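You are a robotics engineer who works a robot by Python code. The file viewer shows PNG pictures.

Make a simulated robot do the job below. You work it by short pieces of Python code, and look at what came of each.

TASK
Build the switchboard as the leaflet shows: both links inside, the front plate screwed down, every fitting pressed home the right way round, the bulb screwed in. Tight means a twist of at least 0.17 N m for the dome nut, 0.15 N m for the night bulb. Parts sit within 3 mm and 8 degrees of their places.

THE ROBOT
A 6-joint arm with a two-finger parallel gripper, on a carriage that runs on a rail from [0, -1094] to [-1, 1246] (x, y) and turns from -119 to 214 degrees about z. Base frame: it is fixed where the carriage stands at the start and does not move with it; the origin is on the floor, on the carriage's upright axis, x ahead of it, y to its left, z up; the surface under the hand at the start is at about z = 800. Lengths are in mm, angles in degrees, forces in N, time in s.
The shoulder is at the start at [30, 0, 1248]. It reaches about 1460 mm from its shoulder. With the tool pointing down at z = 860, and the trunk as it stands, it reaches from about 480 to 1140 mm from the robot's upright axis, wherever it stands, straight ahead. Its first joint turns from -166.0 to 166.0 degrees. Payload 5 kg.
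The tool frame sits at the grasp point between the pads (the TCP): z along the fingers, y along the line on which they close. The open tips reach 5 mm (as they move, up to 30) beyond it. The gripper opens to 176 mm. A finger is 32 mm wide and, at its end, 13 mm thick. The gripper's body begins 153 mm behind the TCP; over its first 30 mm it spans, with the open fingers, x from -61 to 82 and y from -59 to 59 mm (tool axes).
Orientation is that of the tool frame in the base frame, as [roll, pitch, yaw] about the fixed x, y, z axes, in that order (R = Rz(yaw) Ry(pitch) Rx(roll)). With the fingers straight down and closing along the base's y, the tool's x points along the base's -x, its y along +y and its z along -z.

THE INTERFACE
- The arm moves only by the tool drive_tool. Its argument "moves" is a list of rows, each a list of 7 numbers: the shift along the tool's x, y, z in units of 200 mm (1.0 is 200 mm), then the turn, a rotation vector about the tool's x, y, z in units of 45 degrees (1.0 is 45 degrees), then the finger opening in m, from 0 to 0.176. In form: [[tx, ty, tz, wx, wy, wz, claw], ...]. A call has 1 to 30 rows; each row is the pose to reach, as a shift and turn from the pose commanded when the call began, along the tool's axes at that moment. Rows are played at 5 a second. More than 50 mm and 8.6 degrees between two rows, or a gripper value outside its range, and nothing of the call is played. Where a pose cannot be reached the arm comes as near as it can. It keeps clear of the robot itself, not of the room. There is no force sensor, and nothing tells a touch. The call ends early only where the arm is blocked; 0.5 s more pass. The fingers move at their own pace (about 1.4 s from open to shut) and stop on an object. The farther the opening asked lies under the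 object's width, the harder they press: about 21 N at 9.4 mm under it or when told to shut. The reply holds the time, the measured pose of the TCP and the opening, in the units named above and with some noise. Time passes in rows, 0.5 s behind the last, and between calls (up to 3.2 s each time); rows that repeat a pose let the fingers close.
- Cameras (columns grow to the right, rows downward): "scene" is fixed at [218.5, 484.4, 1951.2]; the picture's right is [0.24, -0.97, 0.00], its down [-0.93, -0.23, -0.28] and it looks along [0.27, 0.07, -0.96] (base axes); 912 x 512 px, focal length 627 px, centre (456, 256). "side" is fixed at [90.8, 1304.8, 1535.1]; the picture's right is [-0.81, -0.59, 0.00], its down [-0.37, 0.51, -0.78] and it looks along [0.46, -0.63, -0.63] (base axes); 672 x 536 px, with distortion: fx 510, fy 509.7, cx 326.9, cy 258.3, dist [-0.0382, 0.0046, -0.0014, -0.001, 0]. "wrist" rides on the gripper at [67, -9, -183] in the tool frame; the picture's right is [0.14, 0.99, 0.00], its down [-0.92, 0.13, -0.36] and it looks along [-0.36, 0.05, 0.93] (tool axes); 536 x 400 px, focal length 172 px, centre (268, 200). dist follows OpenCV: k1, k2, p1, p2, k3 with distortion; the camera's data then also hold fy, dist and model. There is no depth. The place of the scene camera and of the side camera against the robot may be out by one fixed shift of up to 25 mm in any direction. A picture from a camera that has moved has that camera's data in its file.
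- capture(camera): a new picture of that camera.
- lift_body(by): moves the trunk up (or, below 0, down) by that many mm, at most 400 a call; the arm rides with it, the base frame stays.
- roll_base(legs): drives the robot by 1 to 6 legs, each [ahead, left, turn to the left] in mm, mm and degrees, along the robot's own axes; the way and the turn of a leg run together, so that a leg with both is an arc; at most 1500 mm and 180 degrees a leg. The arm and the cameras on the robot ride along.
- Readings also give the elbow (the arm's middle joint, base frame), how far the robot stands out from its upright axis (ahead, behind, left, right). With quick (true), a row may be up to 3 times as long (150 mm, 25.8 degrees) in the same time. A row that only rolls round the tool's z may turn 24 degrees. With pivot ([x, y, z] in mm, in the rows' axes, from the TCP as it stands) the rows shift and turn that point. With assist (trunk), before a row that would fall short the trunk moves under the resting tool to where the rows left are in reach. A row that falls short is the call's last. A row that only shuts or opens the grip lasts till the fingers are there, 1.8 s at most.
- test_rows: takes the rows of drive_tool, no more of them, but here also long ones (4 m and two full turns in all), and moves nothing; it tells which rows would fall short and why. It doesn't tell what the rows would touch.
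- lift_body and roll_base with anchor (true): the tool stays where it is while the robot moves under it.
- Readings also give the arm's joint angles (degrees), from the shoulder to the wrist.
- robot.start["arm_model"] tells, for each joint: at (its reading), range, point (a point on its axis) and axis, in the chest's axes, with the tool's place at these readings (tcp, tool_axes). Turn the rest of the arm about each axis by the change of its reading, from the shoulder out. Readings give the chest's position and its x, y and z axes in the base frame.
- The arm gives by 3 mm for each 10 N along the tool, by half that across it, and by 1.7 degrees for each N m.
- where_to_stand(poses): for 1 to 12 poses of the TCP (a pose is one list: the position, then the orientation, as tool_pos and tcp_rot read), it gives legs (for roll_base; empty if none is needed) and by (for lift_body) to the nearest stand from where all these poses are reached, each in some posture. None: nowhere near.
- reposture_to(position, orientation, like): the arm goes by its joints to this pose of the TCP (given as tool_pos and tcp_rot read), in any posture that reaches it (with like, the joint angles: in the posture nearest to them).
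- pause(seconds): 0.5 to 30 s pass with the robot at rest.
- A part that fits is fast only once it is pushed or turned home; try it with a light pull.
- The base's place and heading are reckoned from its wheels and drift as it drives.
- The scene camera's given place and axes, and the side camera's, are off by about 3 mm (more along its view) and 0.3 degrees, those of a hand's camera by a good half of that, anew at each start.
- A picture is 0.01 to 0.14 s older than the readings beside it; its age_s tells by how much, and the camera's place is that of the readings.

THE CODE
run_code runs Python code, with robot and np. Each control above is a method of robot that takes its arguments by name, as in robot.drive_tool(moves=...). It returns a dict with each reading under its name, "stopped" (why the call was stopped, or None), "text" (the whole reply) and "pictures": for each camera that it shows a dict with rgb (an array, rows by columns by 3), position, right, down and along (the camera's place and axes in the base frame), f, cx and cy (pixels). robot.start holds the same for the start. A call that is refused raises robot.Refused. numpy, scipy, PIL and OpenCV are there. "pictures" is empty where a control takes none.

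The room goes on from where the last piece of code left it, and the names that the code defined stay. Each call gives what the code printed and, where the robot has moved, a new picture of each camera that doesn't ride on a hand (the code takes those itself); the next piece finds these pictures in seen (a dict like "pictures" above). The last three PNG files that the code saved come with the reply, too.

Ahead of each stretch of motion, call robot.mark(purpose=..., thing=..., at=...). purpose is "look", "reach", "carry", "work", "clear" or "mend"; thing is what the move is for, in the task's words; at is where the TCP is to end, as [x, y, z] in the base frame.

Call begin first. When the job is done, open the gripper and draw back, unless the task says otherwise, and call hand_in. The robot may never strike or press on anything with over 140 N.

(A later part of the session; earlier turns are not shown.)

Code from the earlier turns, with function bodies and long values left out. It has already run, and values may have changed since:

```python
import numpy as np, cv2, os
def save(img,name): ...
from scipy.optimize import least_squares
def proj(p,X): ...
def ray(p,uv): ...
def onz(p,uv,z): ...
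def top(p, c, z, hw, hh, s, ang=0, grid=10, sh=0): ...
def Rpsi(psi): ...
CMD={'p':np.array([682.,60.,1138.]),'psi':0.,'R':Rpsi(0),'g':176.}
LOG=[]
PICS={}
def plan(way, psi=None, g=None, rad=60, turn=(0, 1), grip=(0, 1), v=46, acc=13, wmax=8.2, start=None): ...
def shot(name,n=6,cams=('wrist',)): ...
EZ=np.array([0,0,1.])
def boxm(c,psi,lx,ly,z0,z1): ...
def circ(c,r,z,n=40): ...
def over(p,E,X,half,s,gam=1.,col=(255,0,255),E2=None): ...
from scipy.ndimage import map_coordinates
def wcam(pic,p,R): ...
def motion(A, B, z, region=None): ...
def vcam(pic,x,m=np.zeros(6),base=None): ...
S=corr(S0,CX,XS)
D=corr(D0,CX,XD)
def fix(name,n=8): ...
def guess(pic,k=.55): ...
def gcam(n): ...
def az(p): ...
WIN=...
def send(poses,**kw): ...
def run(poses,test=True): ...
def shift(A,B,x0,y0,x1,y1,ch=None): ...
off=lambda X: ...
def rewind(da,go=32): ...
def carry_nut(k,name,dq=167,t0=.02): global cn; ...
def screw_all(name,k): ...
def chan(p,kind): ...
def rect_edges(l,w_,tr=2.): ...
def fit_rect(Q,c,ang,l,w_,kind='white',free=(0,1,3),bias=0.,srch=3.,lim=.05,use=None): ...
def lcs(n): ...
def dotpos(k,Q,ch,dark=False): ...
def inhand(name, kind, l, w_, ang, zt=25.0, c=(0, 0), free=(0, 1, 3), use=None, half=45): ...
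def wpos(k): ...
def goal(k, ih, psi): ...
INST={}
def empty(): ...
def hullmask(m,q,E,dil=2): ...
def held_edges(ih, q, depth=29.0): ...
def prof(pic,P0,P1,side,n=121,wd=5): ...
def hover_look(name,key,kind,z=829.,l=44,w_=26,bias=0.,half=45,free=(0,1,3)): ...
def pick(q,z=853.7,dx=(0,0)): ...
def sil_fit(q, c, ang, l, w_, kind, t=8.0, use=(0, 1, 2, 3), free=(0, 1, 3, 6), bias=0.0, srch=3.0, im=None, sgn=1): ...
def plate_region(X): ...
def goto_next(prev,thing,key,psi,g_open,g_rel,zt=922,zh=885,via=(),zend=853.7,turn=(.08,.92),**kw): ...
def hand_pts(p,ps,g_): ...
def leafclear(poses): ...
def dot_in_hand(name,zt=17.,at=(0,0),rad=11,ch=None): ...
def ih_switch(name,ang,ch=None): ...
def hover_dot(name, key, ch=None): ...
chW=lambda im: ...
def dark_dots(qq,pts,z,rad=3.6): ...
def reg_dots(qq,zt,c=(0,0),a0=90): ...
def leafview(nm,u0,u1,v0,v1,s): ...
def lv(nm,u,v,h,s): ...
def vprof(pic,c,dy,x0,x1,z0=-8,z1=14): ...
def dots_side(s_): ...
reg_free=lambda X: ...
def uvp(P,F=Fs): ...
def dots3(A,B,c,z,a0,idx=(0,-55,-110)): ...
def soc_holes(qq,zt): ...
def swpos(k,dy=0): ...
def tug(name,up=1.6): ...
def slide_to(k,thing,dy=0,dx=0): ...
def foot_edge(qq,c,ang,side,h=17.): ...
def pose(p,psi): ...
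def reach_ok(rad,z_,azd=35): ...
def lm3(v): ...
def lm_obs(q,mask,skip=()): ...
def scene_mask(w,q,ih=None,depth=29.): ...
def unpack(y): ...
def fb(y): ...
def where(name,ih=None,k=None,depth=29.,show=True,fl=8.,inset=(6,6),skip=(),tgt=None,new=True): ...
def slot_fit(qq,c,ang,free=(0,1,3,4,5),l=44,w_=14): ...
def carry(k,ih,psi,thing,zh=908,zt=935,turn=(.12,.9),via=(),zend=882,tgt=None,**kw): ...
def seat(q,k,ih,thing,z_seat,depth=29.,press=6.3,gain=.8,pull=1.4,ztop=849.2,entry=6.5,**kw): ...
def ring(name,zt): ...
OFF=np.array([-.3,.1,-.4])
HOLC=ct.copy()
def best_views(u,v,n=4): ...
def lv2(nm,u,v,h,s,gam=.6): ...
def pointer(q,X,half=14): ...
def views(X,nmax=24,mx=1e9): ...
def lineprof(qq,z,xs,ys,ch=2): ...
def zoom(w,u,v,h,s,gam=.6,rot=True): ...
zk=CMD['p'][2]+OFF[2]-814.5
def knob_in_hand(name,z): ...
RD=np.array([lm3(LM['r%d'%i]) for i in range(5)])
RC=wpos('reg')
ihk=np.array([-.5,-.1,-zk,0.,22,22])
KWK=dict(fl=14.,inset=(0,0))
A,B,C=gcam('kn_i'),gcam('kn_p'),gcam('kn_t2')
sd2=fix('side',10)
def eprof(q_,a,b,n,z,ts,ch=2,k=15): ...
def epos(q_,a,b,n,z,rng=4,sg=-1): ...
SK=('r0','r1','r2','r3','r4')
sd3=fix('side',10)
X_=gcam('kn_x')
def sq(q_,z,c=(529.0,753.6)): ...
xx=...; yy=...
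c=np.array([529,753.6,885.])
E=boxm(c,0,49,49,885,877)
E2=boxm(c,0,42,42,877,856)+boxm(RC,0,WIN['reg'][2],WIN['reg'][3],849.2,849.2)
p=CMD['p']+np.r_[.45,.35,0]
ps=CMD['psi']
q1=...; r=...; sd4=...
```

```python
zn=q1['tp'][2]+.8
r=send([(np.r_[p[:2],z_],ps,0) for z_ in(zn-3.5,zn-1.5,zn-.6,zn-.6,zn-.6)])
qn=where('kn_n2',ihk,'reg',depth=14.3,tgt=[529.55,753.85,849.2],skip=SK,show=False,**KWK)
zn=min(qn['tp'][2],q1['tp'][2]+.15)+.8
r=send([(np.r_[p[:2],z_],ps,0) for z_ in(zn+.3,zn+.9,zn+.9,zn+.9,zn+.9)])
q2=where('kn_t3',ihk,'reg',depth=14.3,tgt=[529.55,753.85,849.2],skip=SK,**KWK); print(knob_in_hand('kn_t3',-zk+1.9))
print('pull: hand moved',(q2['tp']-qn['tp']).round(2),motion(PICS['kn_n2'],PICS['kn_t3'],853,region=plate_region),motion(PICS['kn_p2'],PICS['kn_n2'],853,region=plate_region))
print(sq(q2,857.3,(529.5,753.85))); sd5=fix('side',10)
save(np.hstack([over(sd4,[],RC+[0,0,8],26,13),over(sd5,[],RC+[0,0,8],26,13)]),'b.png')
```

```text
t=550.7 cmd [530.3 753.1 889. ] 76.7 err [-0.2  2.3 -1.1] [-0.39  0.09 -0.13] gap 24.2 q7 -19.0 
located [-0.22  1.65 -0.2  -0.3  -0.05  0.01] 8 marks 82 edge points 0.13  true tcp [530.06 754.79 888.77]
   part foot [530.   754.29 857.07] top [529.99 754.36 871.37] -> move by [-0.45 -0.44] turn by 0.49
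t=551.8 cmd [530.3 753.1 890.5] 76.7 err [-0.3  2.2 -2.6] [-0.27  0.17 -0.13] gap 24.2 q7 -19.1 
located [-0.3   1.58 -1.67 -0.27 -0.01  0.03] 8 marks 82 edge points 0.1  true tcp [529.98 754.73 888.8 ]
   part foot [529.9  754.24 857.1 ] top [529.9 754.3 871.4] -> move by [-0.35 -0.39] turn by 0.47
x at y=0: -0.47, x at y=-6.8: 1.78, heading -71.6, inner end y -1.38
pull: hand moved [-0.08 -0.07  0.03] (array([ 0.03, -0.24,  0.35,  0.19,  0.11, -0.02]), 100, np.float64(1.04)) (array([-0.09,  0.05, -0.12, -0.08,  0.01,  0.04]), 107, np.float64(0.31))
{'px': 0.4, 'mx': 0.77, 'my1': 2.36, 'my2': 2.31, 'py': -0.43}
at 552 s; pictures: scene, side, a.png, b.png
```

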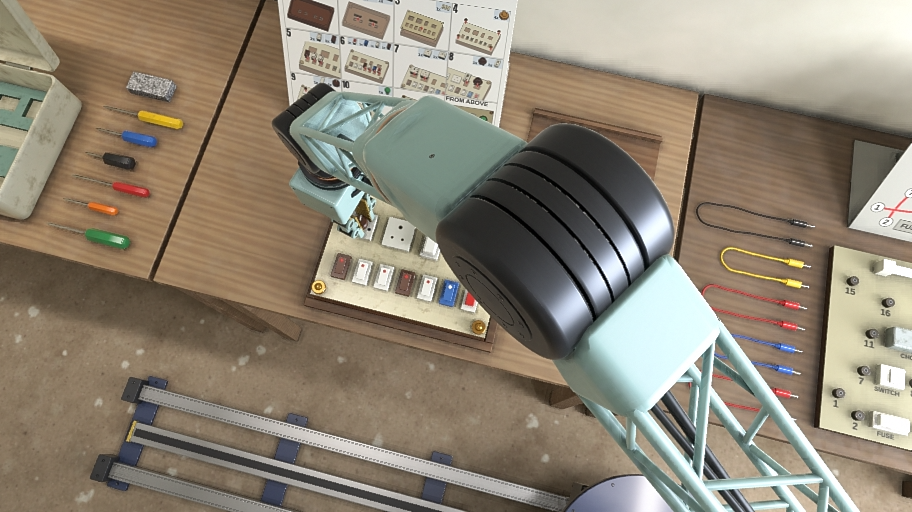

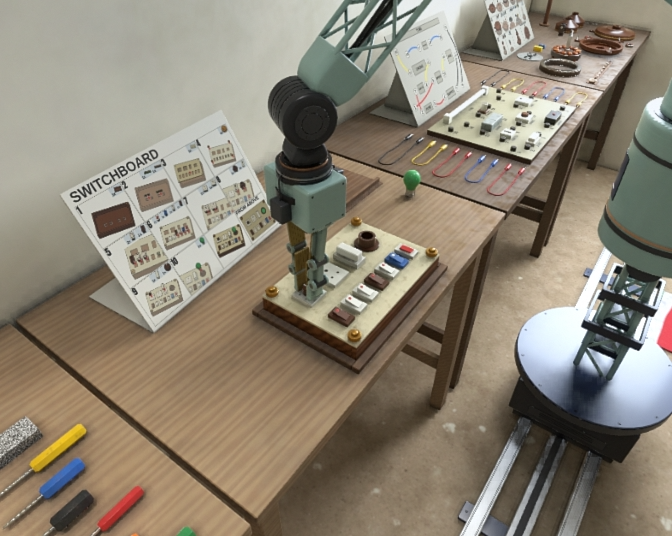

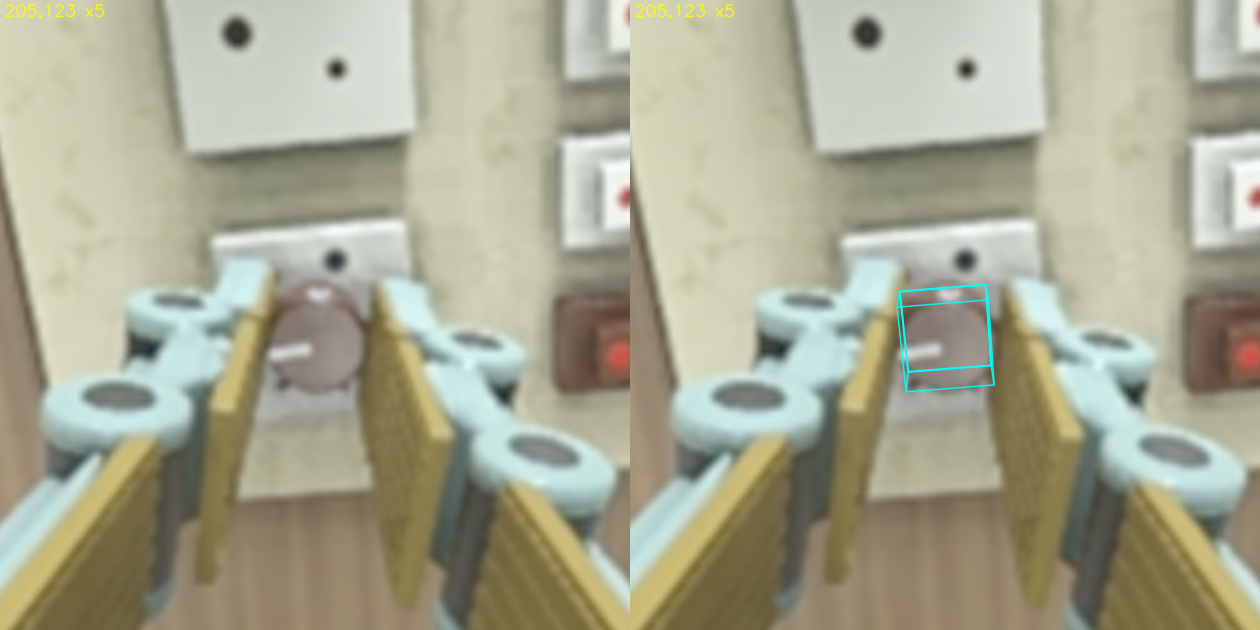

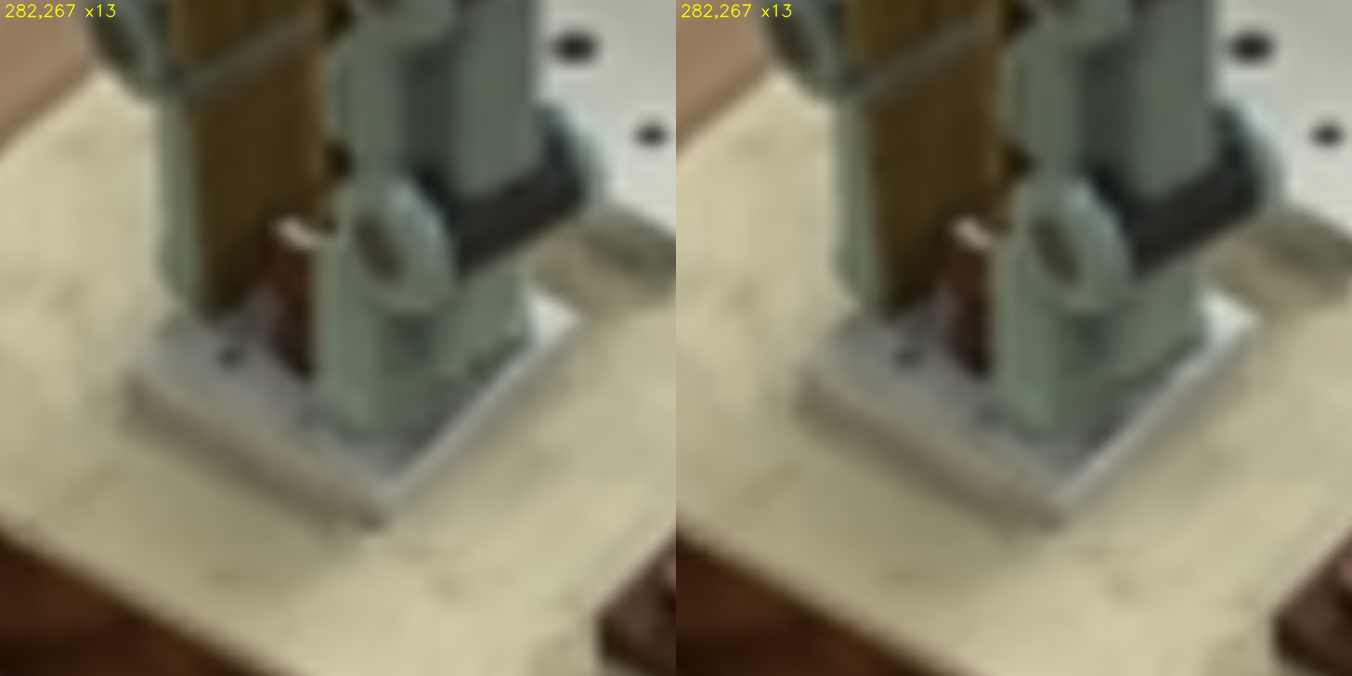

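```python
KZN=zn
print(shift(sd4,sd5,298,272,322,298),shift(sd4,sd2,298,272,322,298))
BU=np.array([584.7,247,852.])
V=views(BU,40)
for t in V[:30]: print(t)
save(np.hstack([over(D,[],BU-[0,0,12],26,13,.8),over(S,[],BU-[0,0,12],26,13,.8)]),'a.png')
```

```text
(array([ 0.05,  0.03,  1.01, -0.29]), np.float64(3.2)) (array([ 0.43, -0.65,  0.99,  0.68]), np.float64(4.8))
(170.0, 'n1_g', [268.0, 67.0], [570.0, 292.0, 1016.0], 100, False)
(171.0, 'n1_c', [266.0, 66.0], [569.0, 292.0, 1017.0], 100, False)
(207.0, 'n3_g', [258.0, 249.0], [460.0, 234.0, 1016.0], 3, False)
(207.0, 'n3_c', [258.0, 250.0], [459.0, 234.0, 1016.0], 3, False)
(226.0, 'n2_g', [149.0, 221.0], [441.0, 306.0, 1017.0], 25, False)
(226.0, 'n2_c', [150.0, 222.0], [441.0, 305.0, 1016.0], 25, False)
(279.0, 'fc_g', [128.0, 247.0], [467.0, 429.0, 1028.0], -12, False)
(282.0, 'fb_g', [374.0, 262.0], [371.0, 265.0, 1035.0], -54, False)
(296.0, 'fc_h', [142.0, 235.0], [468.0, 429.0, 1054.0], -12, False)
(303.0, 'fb_h', [361.0, 246.0], [372.0, 265.0, 1068.0], -54, False)
(304.0, 'pl_l', [506.0, 30.0], [799.0, 331.0, 1050.0], 82, False)
(313.0, 'n1_c3', [56.0, 87.0], [529.0, 469.0, 1066.0], 17, True)
(332.0, 'hol_g', [376.0, 291.0], [397.0, 445.0, 1041.0], -91, False)
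(335.0, 'n1_t3', [71.0, 182.0], [520.0, 498.0, 1065.0], -7, True)
(350.0, 'hol_h0', [366.0, 274.0], [396.0, 442.0, 1072.0], -91, False)
(356.0, 'n1_t6', [114.0, 252.0], [527.0, 526.0, 1066.0], -33, True)
(366.0, 'n1_g4', [393.0, 275.0], [645.0, 538.0, 1067.0], 207, True)
(368.0, 'n1_d', [394.0, 274.0], [646.0, 537.0, 1070.0], 206, True)
(368.0, 'n1_d2', [394.0, 274.0], [646.0, 537.0, 1070.0], 206, True)
(369.0, 'afterroll2', [284.0, 279.0], [516.0, 505.0, 1107.0], -90, True)
(373.0, 'n1_p', [391.0, 270.0], [645.0, 536.0, 1079.0], 206, True)
(377.0, 'n1_t4b', [189.0, 305.0], [553.0, 557.0, 1065.0], -67, True)
(378.0, 'n1_t4', [190.0, 305.0], [553.0, 558.0, 1065.0], -67, True)
(380.0, 'n1_t2', [333.0, 310.0], [622.0, 559.0, 1067.0], -127, True)
(380.0, 'n1_o', [334.0, 308.0], [623.0, 560.0, 1064.0], -127, True)
(380.0, 'n1_t8', [328.0, 313.0], [618.0, 560.0, 1064.0], -125, True)
(380.0, 'n1_s965', [333.0, 309.0], [621.0, 560.0, 1064.0], -127, True)
(380.0, 'n1_s1299', [334.0, 309.0], [623.0, 560.0, 1063.0], -127, True)
(380.0, 'n1_r2', [334.0, 309.0], [621.0, 560.0, 1065.0], -127, True)
(381.0, 'n1_s1633', [332.0, 310.0], [621.0, 561.0, 1064.0], -127, True)
at 552 s; pictures: a.png
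```

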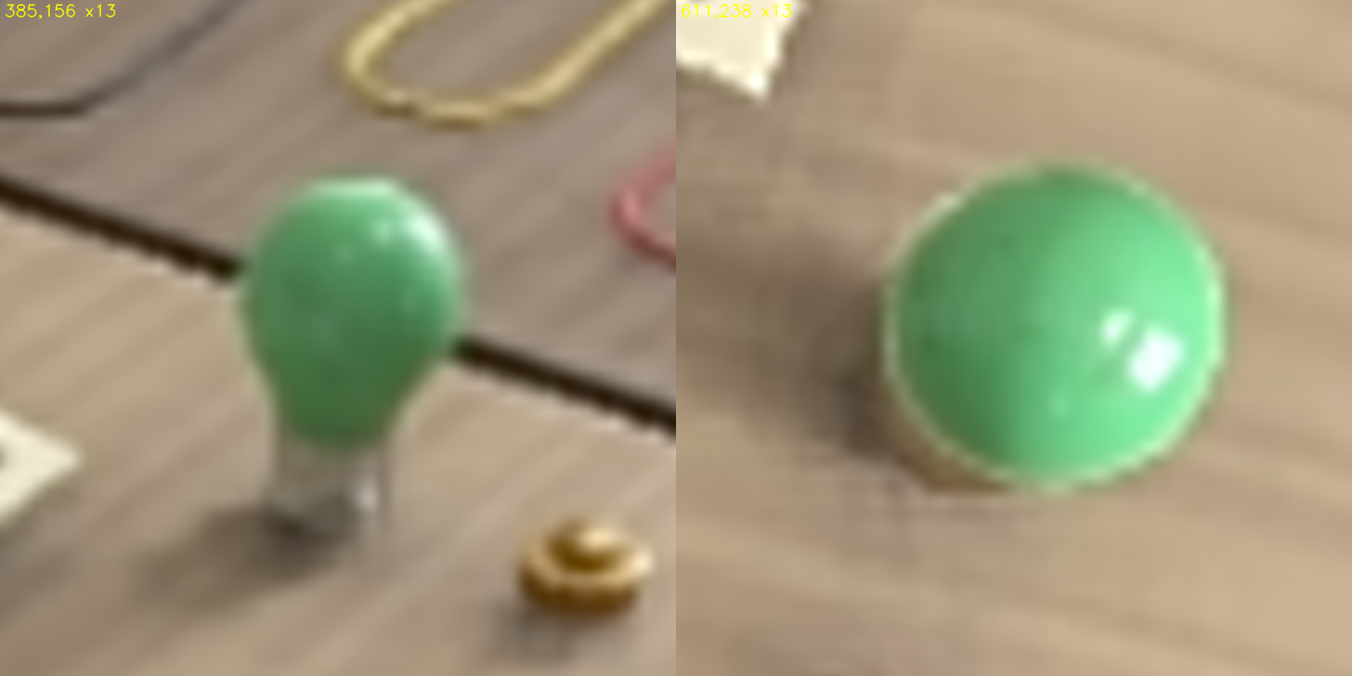

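```python
def green(q_): 
    a=q_['rgb'].astype(float); return (a[...,1]-a[...,0])/(a[...,1]+a[...,0]+20)*300
def sphere_pts(q_,c,r,keep=None,srch=3.):
    d=c-q_['position']; L=np.linalg.norm(d); d/=L; u=np.cross(d,EZ+[1e-3,0,0]); u/=np.linalg.norm(u); v=np.cross(u,d); im=green(q_); out=[]
    for a in np.radians(np.arange(0,360,6)):
        e=np.cos(a)*u+np.sin(a)*v; n3=e*np.sqrt(1-(r/L)**2)-d*r/L
        if n3[2]<-.3: continue
        if keep is not None and not keep(n3): continue
        u0,u1=proj(q_,[c+r*n3,c+r*n3+e]); n=(u1-u0)/np.linalg.norm(u1-u0); s=np.arange(-srch-2,srch+2.01,.25); P_=u0+s[:,None]*n-.5
        pr=map_coordinates(im,[P_[:,1],P_[:,0]],order=1); hi,lo=pr[:4].mean(),pr[-4:].mean()
        if hi-lo<35 or lo>8: continue
        g_=-np.gradient(pr); w_=np.clip(g_-.4*g_.max(),0,None); out.append(ray(q_,u0+n*(w_@s)/w_.sum()))
    return np.array(out)
def sphere_fit(QS,c,r,free=(0,1,2,3),keep=None):
    x=np.r_[c,r].astype(float); fr=list(free)
    for it in range(3):
        R_=[sphere_pts(q_,x[:3],x[3],keep) for q_ in QS]
        def f(y):
            xx=x.copy(); xx[fr]=y
            return np.concatenate([(np.linalg.norm(np.cross(xx[:3]-q_['position'],d_),axis=1)-xx[3])/.4 for q_,d_ in zip(QS,R_) if len(d_)])
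        s=least_squares(f,x[fr],loss='cauchy'); x[fr]=s.x
    return x,[len(d_) for d_ in R_],np.median(np.abs(s.fun)).round(2)
NS=['n1_c','n2_c','fc_g','fb_g','fc_h','hol_g']; QS=[gcam(n) for n in NS]
o=sphere_fit(QS+[S,D],BU,22.5); print(o); print(sphere_fit([S,D],BU,22.5),sphere_fit([gcam('fc_g'),gcam('fb_g'),gcam('hol_g'),gcam('fc_h')],BU,22.5))
XB=o[0]
def sph(q_,c,r):
    d=c-q_['position']; L=np.linalg.norm(d); d=d/L; u=np.cross(d,EZ+[1e-3,0,0]); u/=np.linalg.norm(u); v=np.cross(u,d); a=np.linspace(0,2*np.pi,50)[:,None]
    return [c+r*((np.cos(a)*u+np.sin(a)*v)*np.sqrt(1-(r/L)**2)-d*r/L)]
E2=circ(XB,12.3,800.2)+circ(XB,12.3,820)
ims=[over(q_,sph(q_,XB[:3],XB[3]),XB[:3]-[0,0,15],36,5,.8,E2=E2) for q_ in QS+[gcam('n1_t3'),D]]
save(np.vstack([np.hstack(ims[:4]),np.hstack(ims[4:])]),'a.png')
print([(i,l[0]['p'].round(1).tolist(),round(l[0]['psi']),l[0]['g'],np.round(np.array(l[1]['tool_pos'])[2],1)) for i,l in enumerate(LOG) if abs(l[0]['p'][0]-398)<4 and abs(l[0]['p'][1]-500)<4])
```

```text
(array([584.79936452, 245.69981197, 852.38947631,  21.47998651]), [60, 41, 35, 28, 36, 20, 49, 37], np.float64(1.06))
(array([584.91911277, 245.45564962, 852.10136064,  21.19288057]), [49, 37], np.float64(0.57)) (array([583.9282007 , 246.09085238, 853.6618391 ,  21.3783679 ]), [36, 29, 20, 35], np.float64(1.23))
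[(104, [397.5, 499.8, 895.0], 219, 0.0, np.float64(894.3)), (105, [397.9, 500.4, 883.0], 219, 0.0, np.float64(886.1)), (106, [397.9, 500.4, 883.0], -115, 0.0, np.float64(884.4)), (107, [397.9, 500.4, 883.0], 219, 0.0, np.float64(883.6)), (108, [397.9, 500.4, 883.0], -115, 0.0, np.float64(882.5)), (109, [397.9, 500.4, 883.0], 219, 0.0, np.float64(883.7)), (110, [397.9, 500.4, 883.0], -115, 0.0, np.float64(882.8)), (111, [397.9, 500.4, 883.0], 219, 0.0, np.float64(883.8)), (112, [397.9, 500.4, 883.0], -115, 0.0, np.float64(881.3)), (113, [397.9, 500.4, 883.0], 219, 0.0, np.float64(883.3)), (114, [397.9, 500.4, 883.0], -69, 0.0, np.float64(884.3)), (115, [397.9, 500.4, 883.0], -84, 0.0, np.float64(884.3)), (116, [397.9, 500.4, 883.0], -96, 0.0, np.float64(884.2)), (117, [397.9, 500.4, 883.0], -96, 38.0, np.float64(884.2))]
at 552 s; pictures: a.png
```

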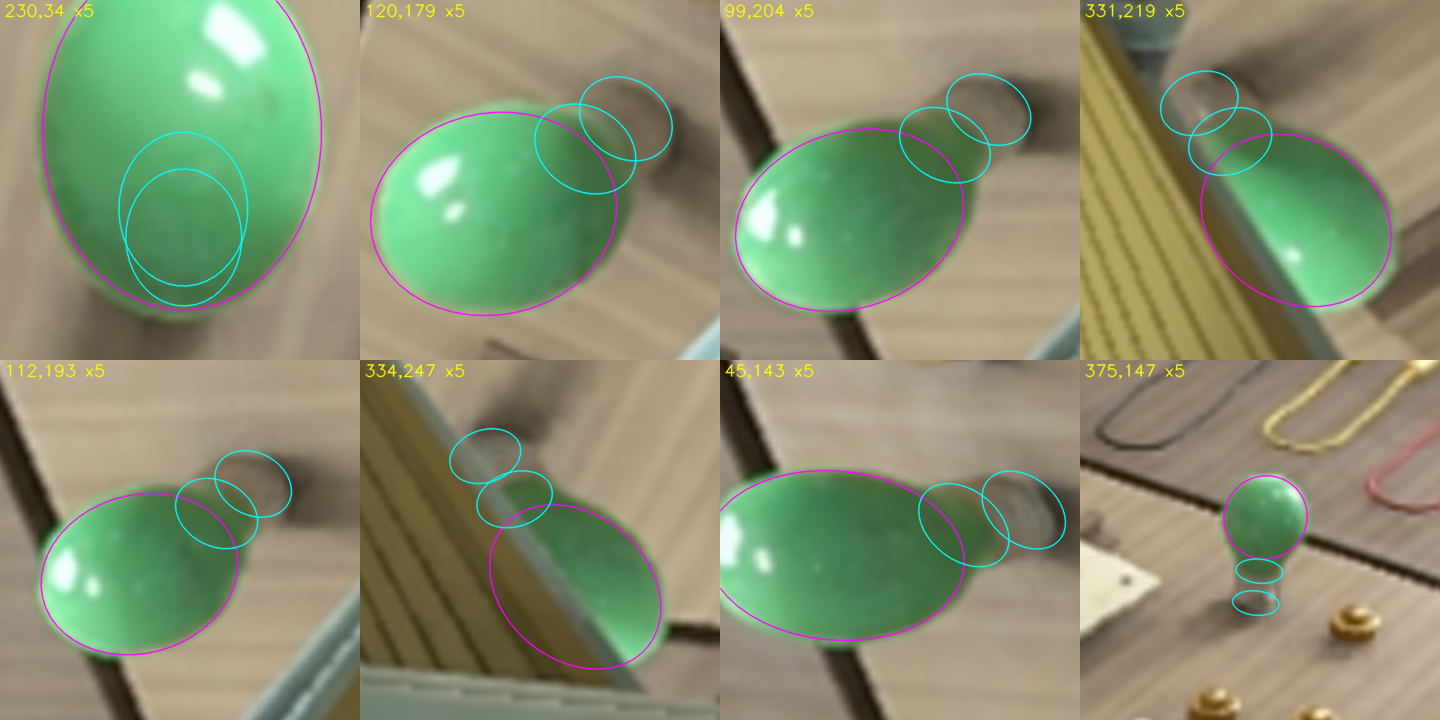

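```python
p=CMD['p'].copy(); st=(np.r_[p[:2],KZN-.3],CMD['psi'],44)
tg=XB[:2]-np.array([-.5,.8])
P=plan([[p[0],p[1],934],[tg[0],tg[1],934],[tg[0],tg[1],906]],psi=191,g=64,rad=30,turn=(.05,.97),grip=(.4,.55),start=st)
print(len(P)); 
for x_ in P[:4]+P[-5:]: print(x_[0].round(0),round(x_[1]),x_[2],round(az(x_[0])-x_[1]))
robot.mark(purpose='clear',thing='regulator knob',at=[round(p[0],1),round(p[1],1),925])
send([(st[0],CMD['psi'],0),st])
robot.mark(purpose='reach',thing='night bulb',at=[round(tg[0],1),round(tg[1],1),870])
r=run(P)
w=shot('bu_h',6); x=guess(w); x[:3]+=OFF*.5; q=vcam(w,x)
o=sphere_fit([q],XB[:3],XB[3],free=(0,1,3)); print(o,o[0][:3]-q['tp'])
save(np.hstack([over(q,[],XB[:3],50,6,.8),over(q,sph(q,o[0][:3],o[0][3]),XB[:3],50,6,.8)]),'a.png')
```

```text
20
[530. 753. 896.] 77 44 -21
[530. 752. 915.] 77 44 -21
[533. 728. 934.] 78 44 -23
[538. 686. 934.] 84 44 -31
[576. 327. 934.] 182 64.0 -150
[581. 286. 934.] 189 64.0 -160
[584. 255. 929.] 191 64.0 -165
[585. 245. 912.] 191 64.0 -166
[585. 245. 906.] 191 64 -166
t=552.5 cmd [530.3 753.1 889.3] 76.7 err [ 0.1  1.5 -0.7] [-0.27  0.17 -0.13] gap 44.0 q7 -19.1 
t=557.1 cmd [585.3 244.9 906. ] 191.0 err [-0.7  0.1 -0.5] [-0.1  -0.02  0.1 ] gap 63.7 q7 -163.8 
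(array([584.97858078, 244.3462674 , 852.38947631,  21.10557817]), [60], np.float64(0.68)) [  0.21386675  -0.65864799 -53.13552369]
at 557 s; pictures: scene, side, a.png
```

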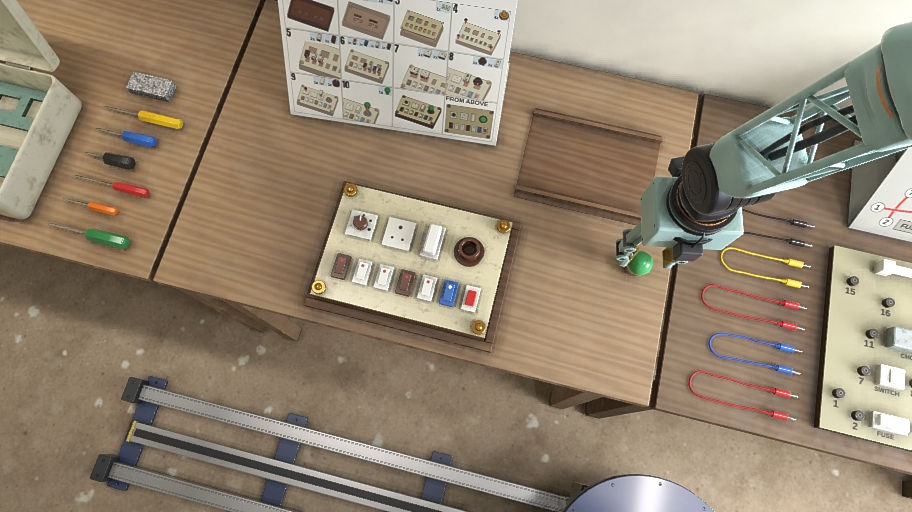

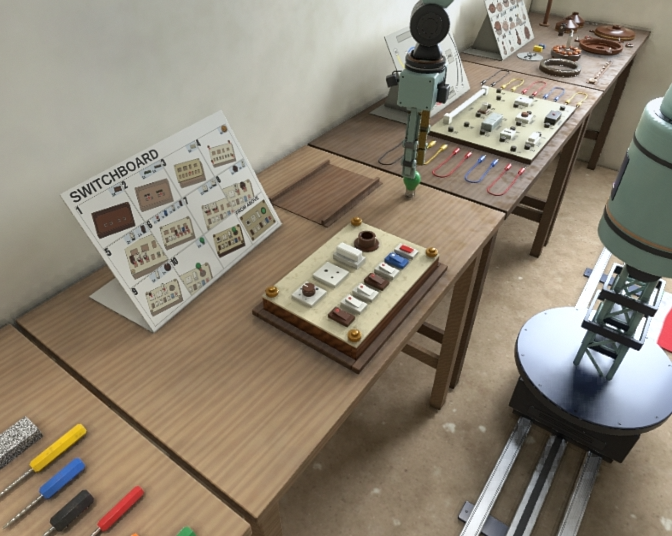

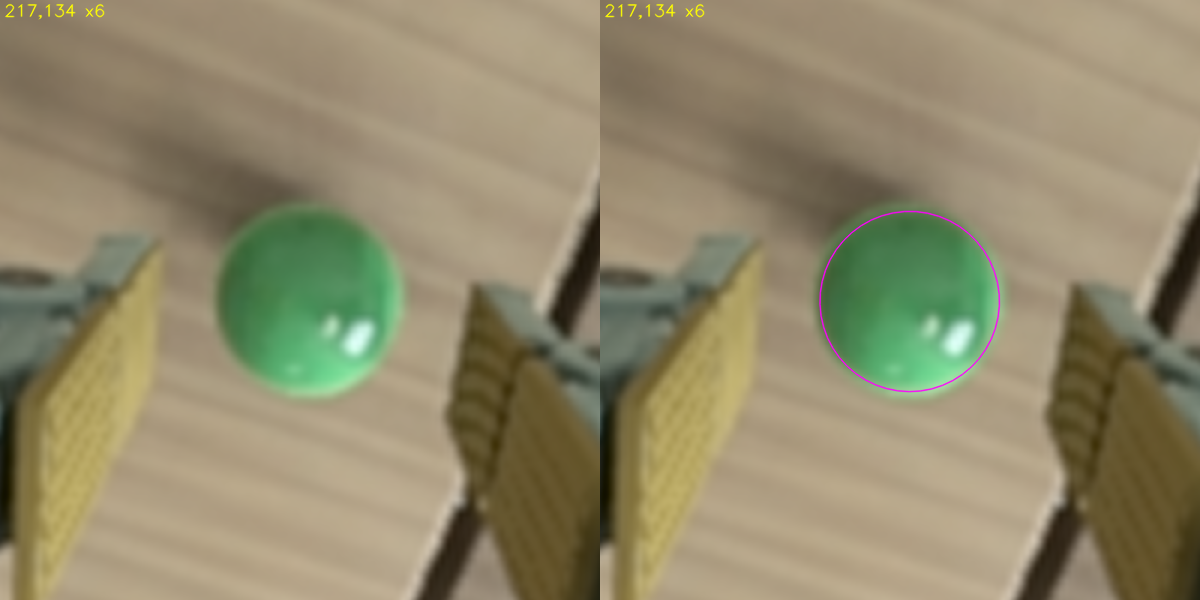

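```python
pp=CMD['p'][:2]+[.2,-.6]
P=plan([[pp[0],pp[1],870.3]],g=54,v=16,acc=7,grip=(.3,.9))
r=run(P)
GB=39.5
r=send([(CMD['p'].copy(),CMD['psi'],GB)])
def bulb_in_hand(name,z=None,r=21.1,free=(0,1,3)):
    qq=wcam(PICS[name],np.zeros(3),Rpsi(0)); o=sphere_fit([qq],np.array([0,0,-17.6 if z is None else z]),r,free=free,keep=lambda n3:abs(n3[1])<.85); return qq,o
w=shot('bu_g',6); qq,o=bulb_in_hand('bu_g'); print(o)
save(np.hstack([over(qq,[],o[0][:3],40,8,.8),over(qq,sph(qq,o[0][:3],o[0][3]),o[0][:3],40,8,.8)]),'a.png')
sdb=fix('side',6); save(over(sdb,[],XB[:3]-[0,0,10],30,12,.8),'b.png')
```

```text
t=558.4 cmd [585.5 244.3 870.3] 191.0 err [ 1.7  2.3 -1.2] [-0.22  0.06  0.  ] gap 53.7 q7 -163.6 
t=559.0 cmd [585.5 244.3 870.3] 191.0 err [ 1.7  2.4 -0.9] [-0.2  -0.04  0.  ] gap 43.5 q7 -163.5 
(array([  0.02702203,  -0.54122957, -17.6       ,  21.44598685]), [39], np.float64(0.55))
at 559 s; pictures: scene, side, a.png, b.png
```

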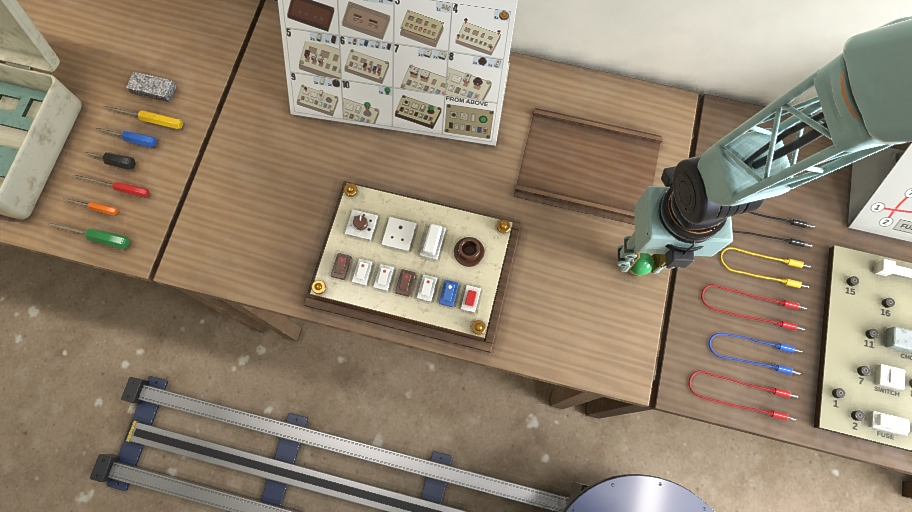

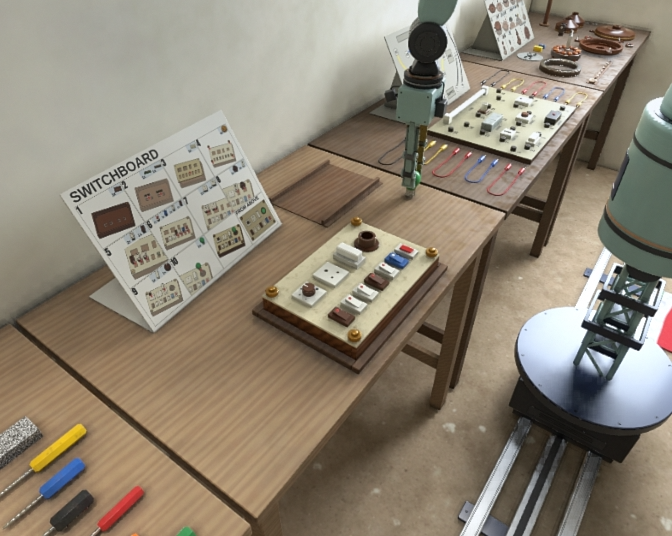

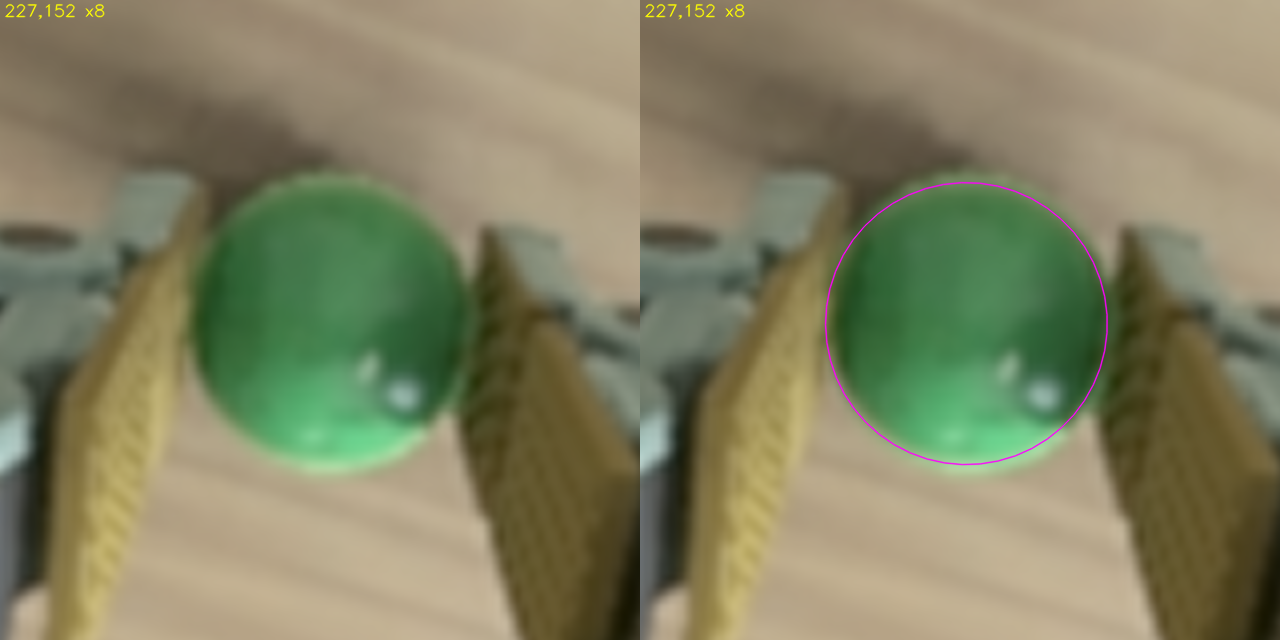

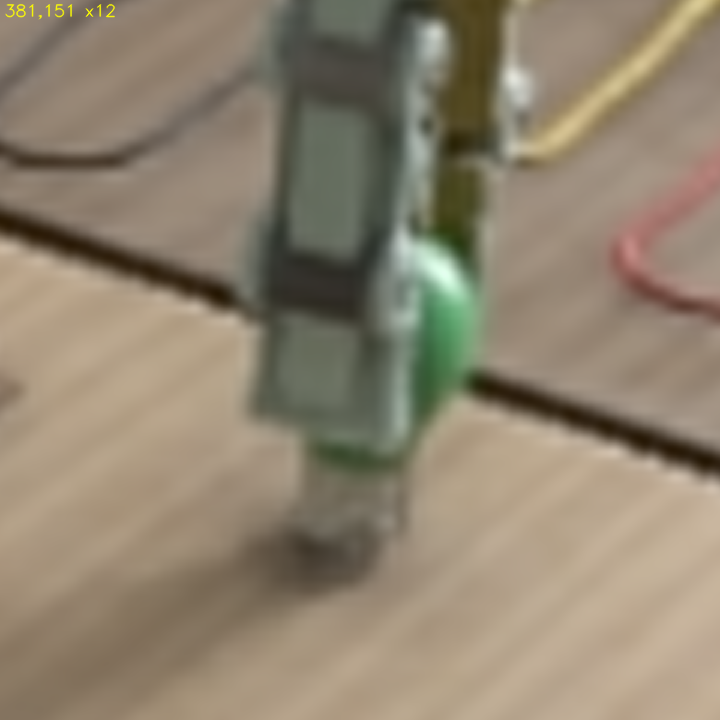

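```python
ihb=np.array([0.,-.25,-17.6+22.5,0,44,44]); KWB=dict(fl=40.,inset=(19,19),skip=('r2',)); DB=22.5+52.1
print(HOLC); INST['reg']=(49,49,24)
p=CMD['p'].copy(); tg=np.array(HOLC[:2])-[0,.7]
P=plan([[p[0],p[1],968],[tg[0],tg[1],968],[tg[0],tg[1],949.5]],psi=218,rad=45,turn=(.25,.95),v=40,acc=11)
for x_ in P: print(x_[0].round(0),round(x_[1]),x_[2],round(az(x_[0])-x_[1]))
robot.mark(purpose='carry',thing='night bulb',at=[round(tg[0],1),round(tg[1],1),930])
r=run(P)
q=where('bu_c',ihb,'hol',depth=DB,tgt=[HOLC[0],HOLC[1],874],**KWB)
qq,o=bulb_in_hand('bu_c'); print(o)
sdb=fix('side',10); cb=q['tp']+[0,0,-69.7]
E=circ(cb,12.3,cb[2])+circ(cb,12.3,cb[2]+20); E2=circ(HOLC,13.3,874)+circ(HOLC,19,874)
save(np.hstack([over(sdb,[],cb+[0,0,10],24,14,.7),over(sdb,E,cb+[0,0,10],24,14,.7,E2=E2)]),'b.png')
```

```text
[529.09406941 550.04957182 873.71776618]
[585. 244. 876.] 191 39.5 -166
[585. 244. 891.] 191 39.5 -166
[585. 244. 917.] 191 39.5 -166
[584. 251. 952.] 191 39.5 -165
[578. 285. 968.] 192 39.5 -163
[571. 323. 968.] 195 39.5 -163
[564. 361. 968.] 200 39.5 -165
[557. 399. 968.] 204 39.5 -167
[550. 438. 968.] 209 39.5 -169
[543. 476. 968.] 214 39.5 -171
[536. 511. 968.] 217 39.5 -172
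[531. 537. 964.] 218 39.5 -171
[529. 548. 955.] 218 39.5 -170
[529. 549. 950.] 218 39.5 -170
t=562.4 cmd [529.1 549.3 949.5] 218.0 err [-1.   1.8  1.7] [-0.2  0.1  0.1] gap 43.5 q7 -168.4 
located [-1.63  0.74  0.85 -0.08  0.06  0.06] 11 marks 83 edge points 0.14  true tcp [527.47 550.09 950.35]
   part foot [527.24 550.19 880.65] top [527.32 550.29 955.25] -> move by [ 1.86 -0.14] turn by -38.13
(array([ -0.73440224,   0.14654242, -17.6       ,  21.52321421]), [37], np.float64(0.77))
at 562 s; pictures: scene, side, a.png, b.png
```

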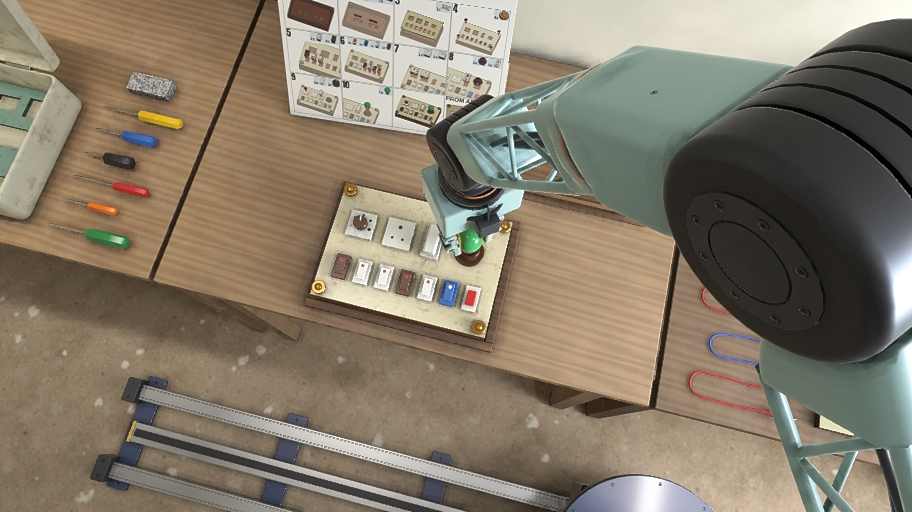

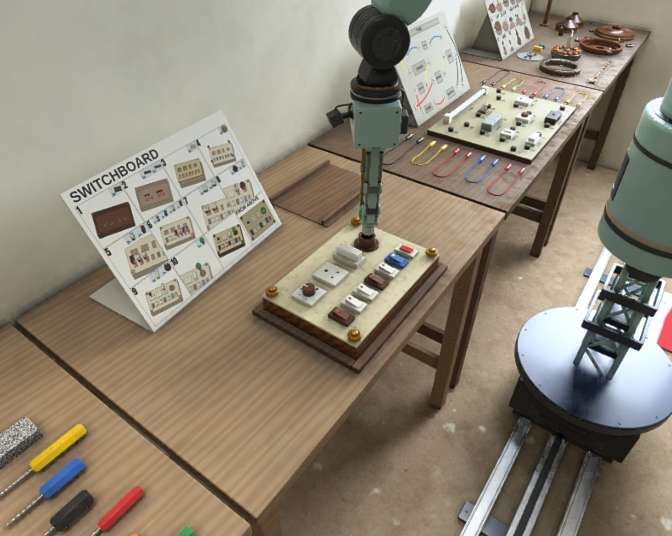

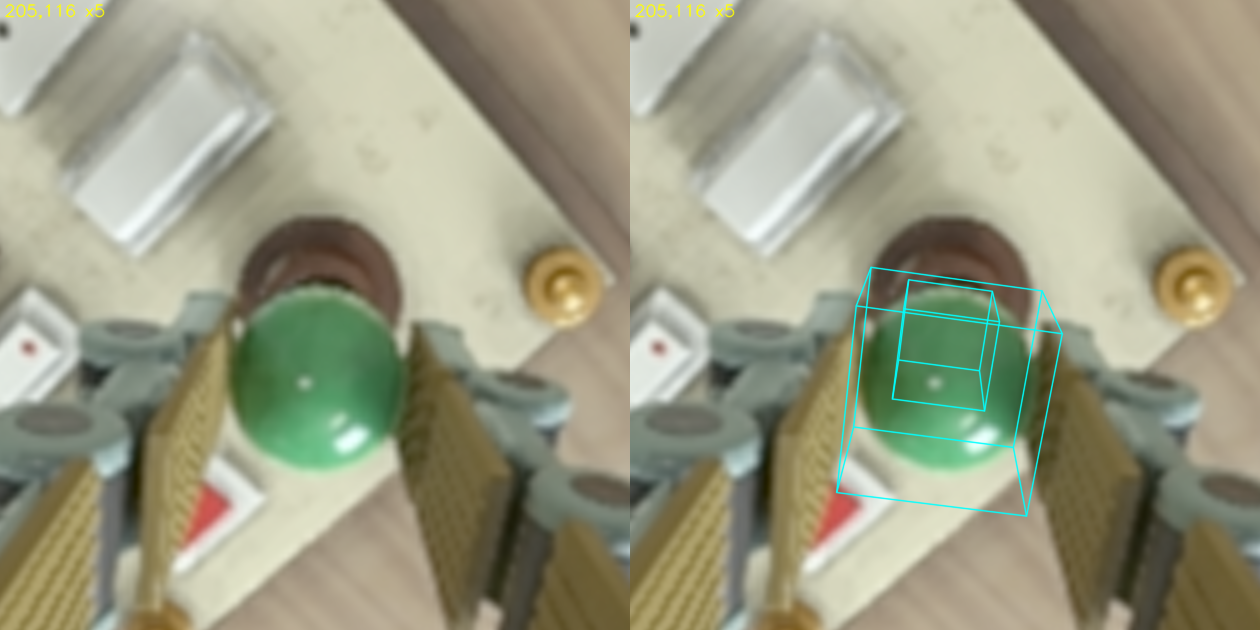

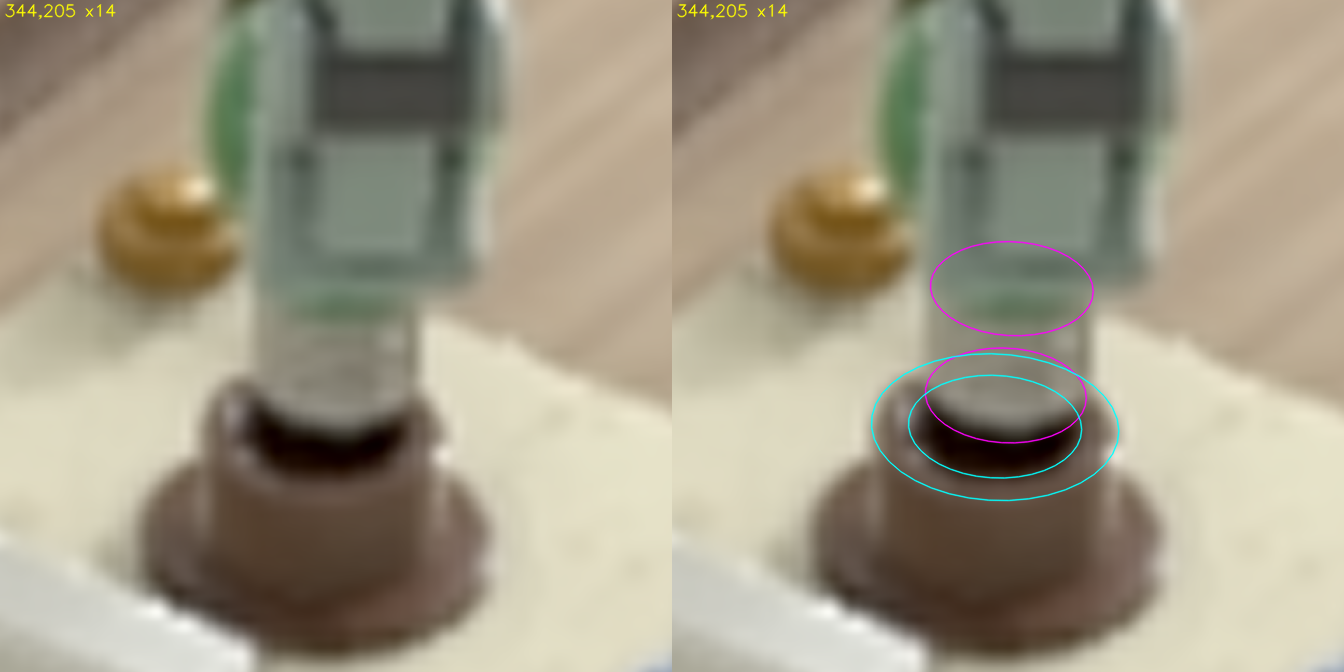

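```python
p=CMD['p']+np.r_[1.55,-.1,0]; ps=CMD['psi']
robot.mark(purpose='work',thing='night bulb',at=[round(p[0],1),round(p[1],1),925])
r=send([(np.r_[p[:2],z_],ps,GB) for z_ in(948,945,942,939.3,939.3)])
TH=[HOLC[0],HOLC[1],874]
q=where('bu_i',ihb,'hol',depth=DB,tgt=TH,show=False,**KWB)
qq,o=bulb_in_hand('bu_i'); print(o)
sdb=fix('side',10); cb=q['tp']+[0,0,-69.7]
E=circ(cb,12.6,cb[2]+22)
save(np.hstack([over(sdb,[],HOLC,24,14,.7),over(sdb,E,HOLC,24,14,.7,E2=E2)]),'b.png')
```

```text
t=563.6 cmd [530.6 549.2 939.3] 218.0 err [ 0.6  2.6 -0.2] [-0.2  0.1  0. ] gap 43.5 q7 -168.7 
located [-1.1   0.38 -0.53 -0.03  0.12  0.06] 12 marks 86 edge points 0.13  true tcp [529.54 549.63 938.77]
   part foot [529.25 549.79 869.07] top [529.4  549.83 943.67] -> move by [-0.15  0.26] turn by -38.13
(array([ -0.64790918,  -0.00339505, -17.6       ,  21.45305048]), [37], np.float64(0.63))
at 564 s; pictures: scene, side, b.png
```

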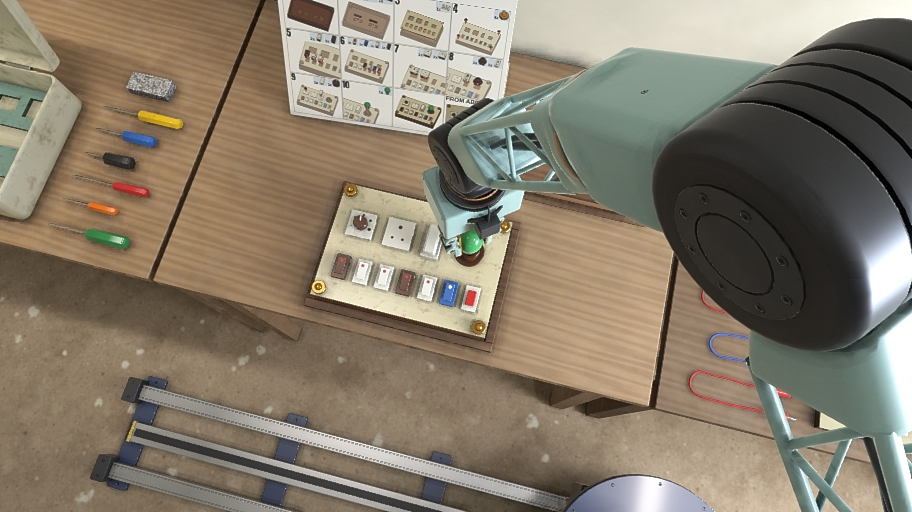

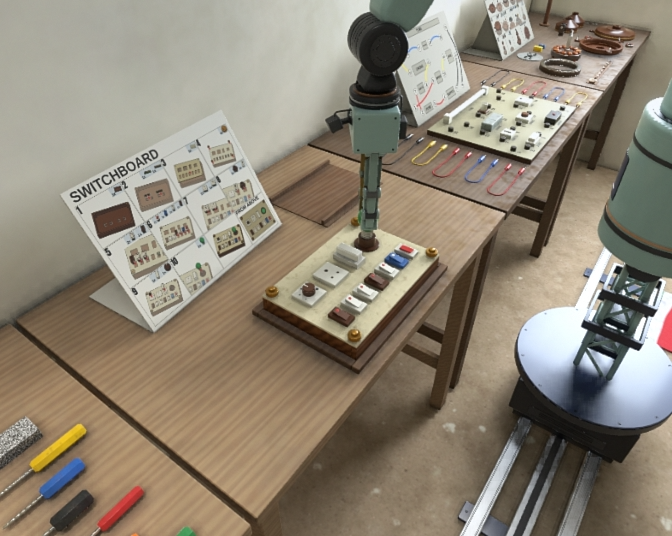

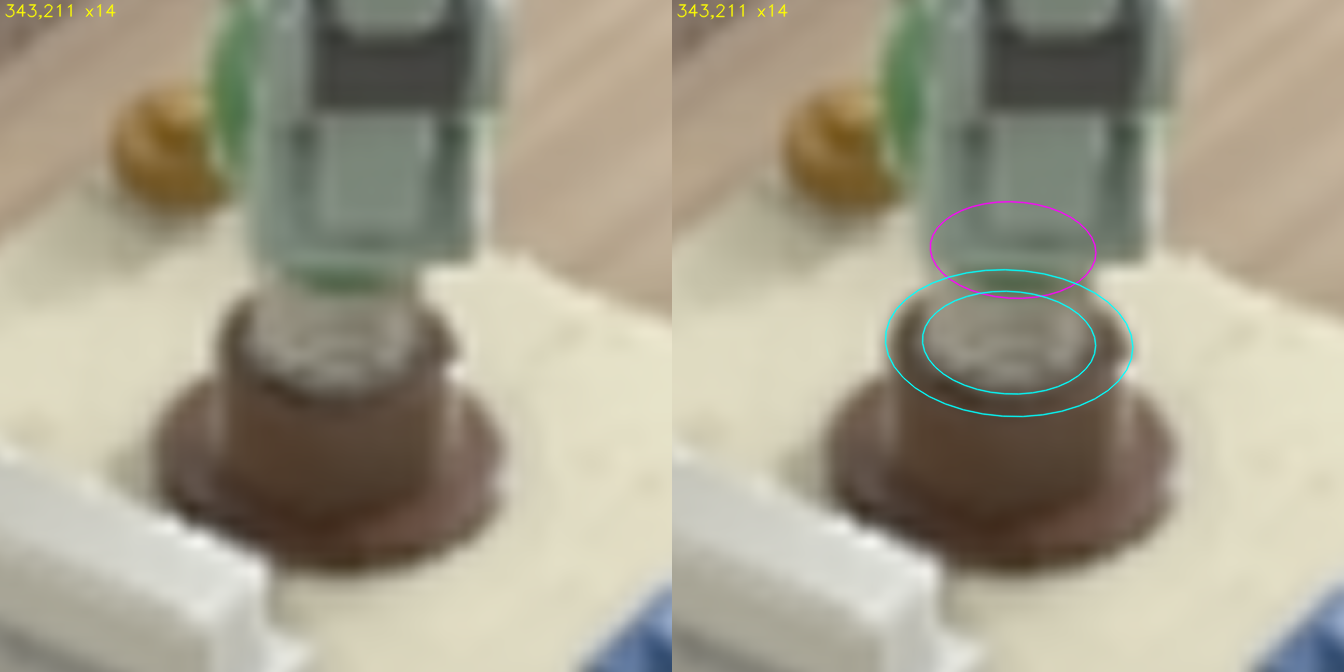

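```python
ims=[]
for n in ['hol_t','fus_t','kn_x']:
    q_=gcam(n); a=over(q_,[],np.array(HOLC),20,12,.4); b=over(q_,circ(HOLC,13.3,874),np.array(HOLC),20,12,.4,E2=circ(HOLC,13.3,864)+circ(HOLC,13.3,854)); ims.append(np.vstack([a,b]))
save(np.hstack(ims),'a.png')
```

```text
at 564 s; pictures: a.png
```

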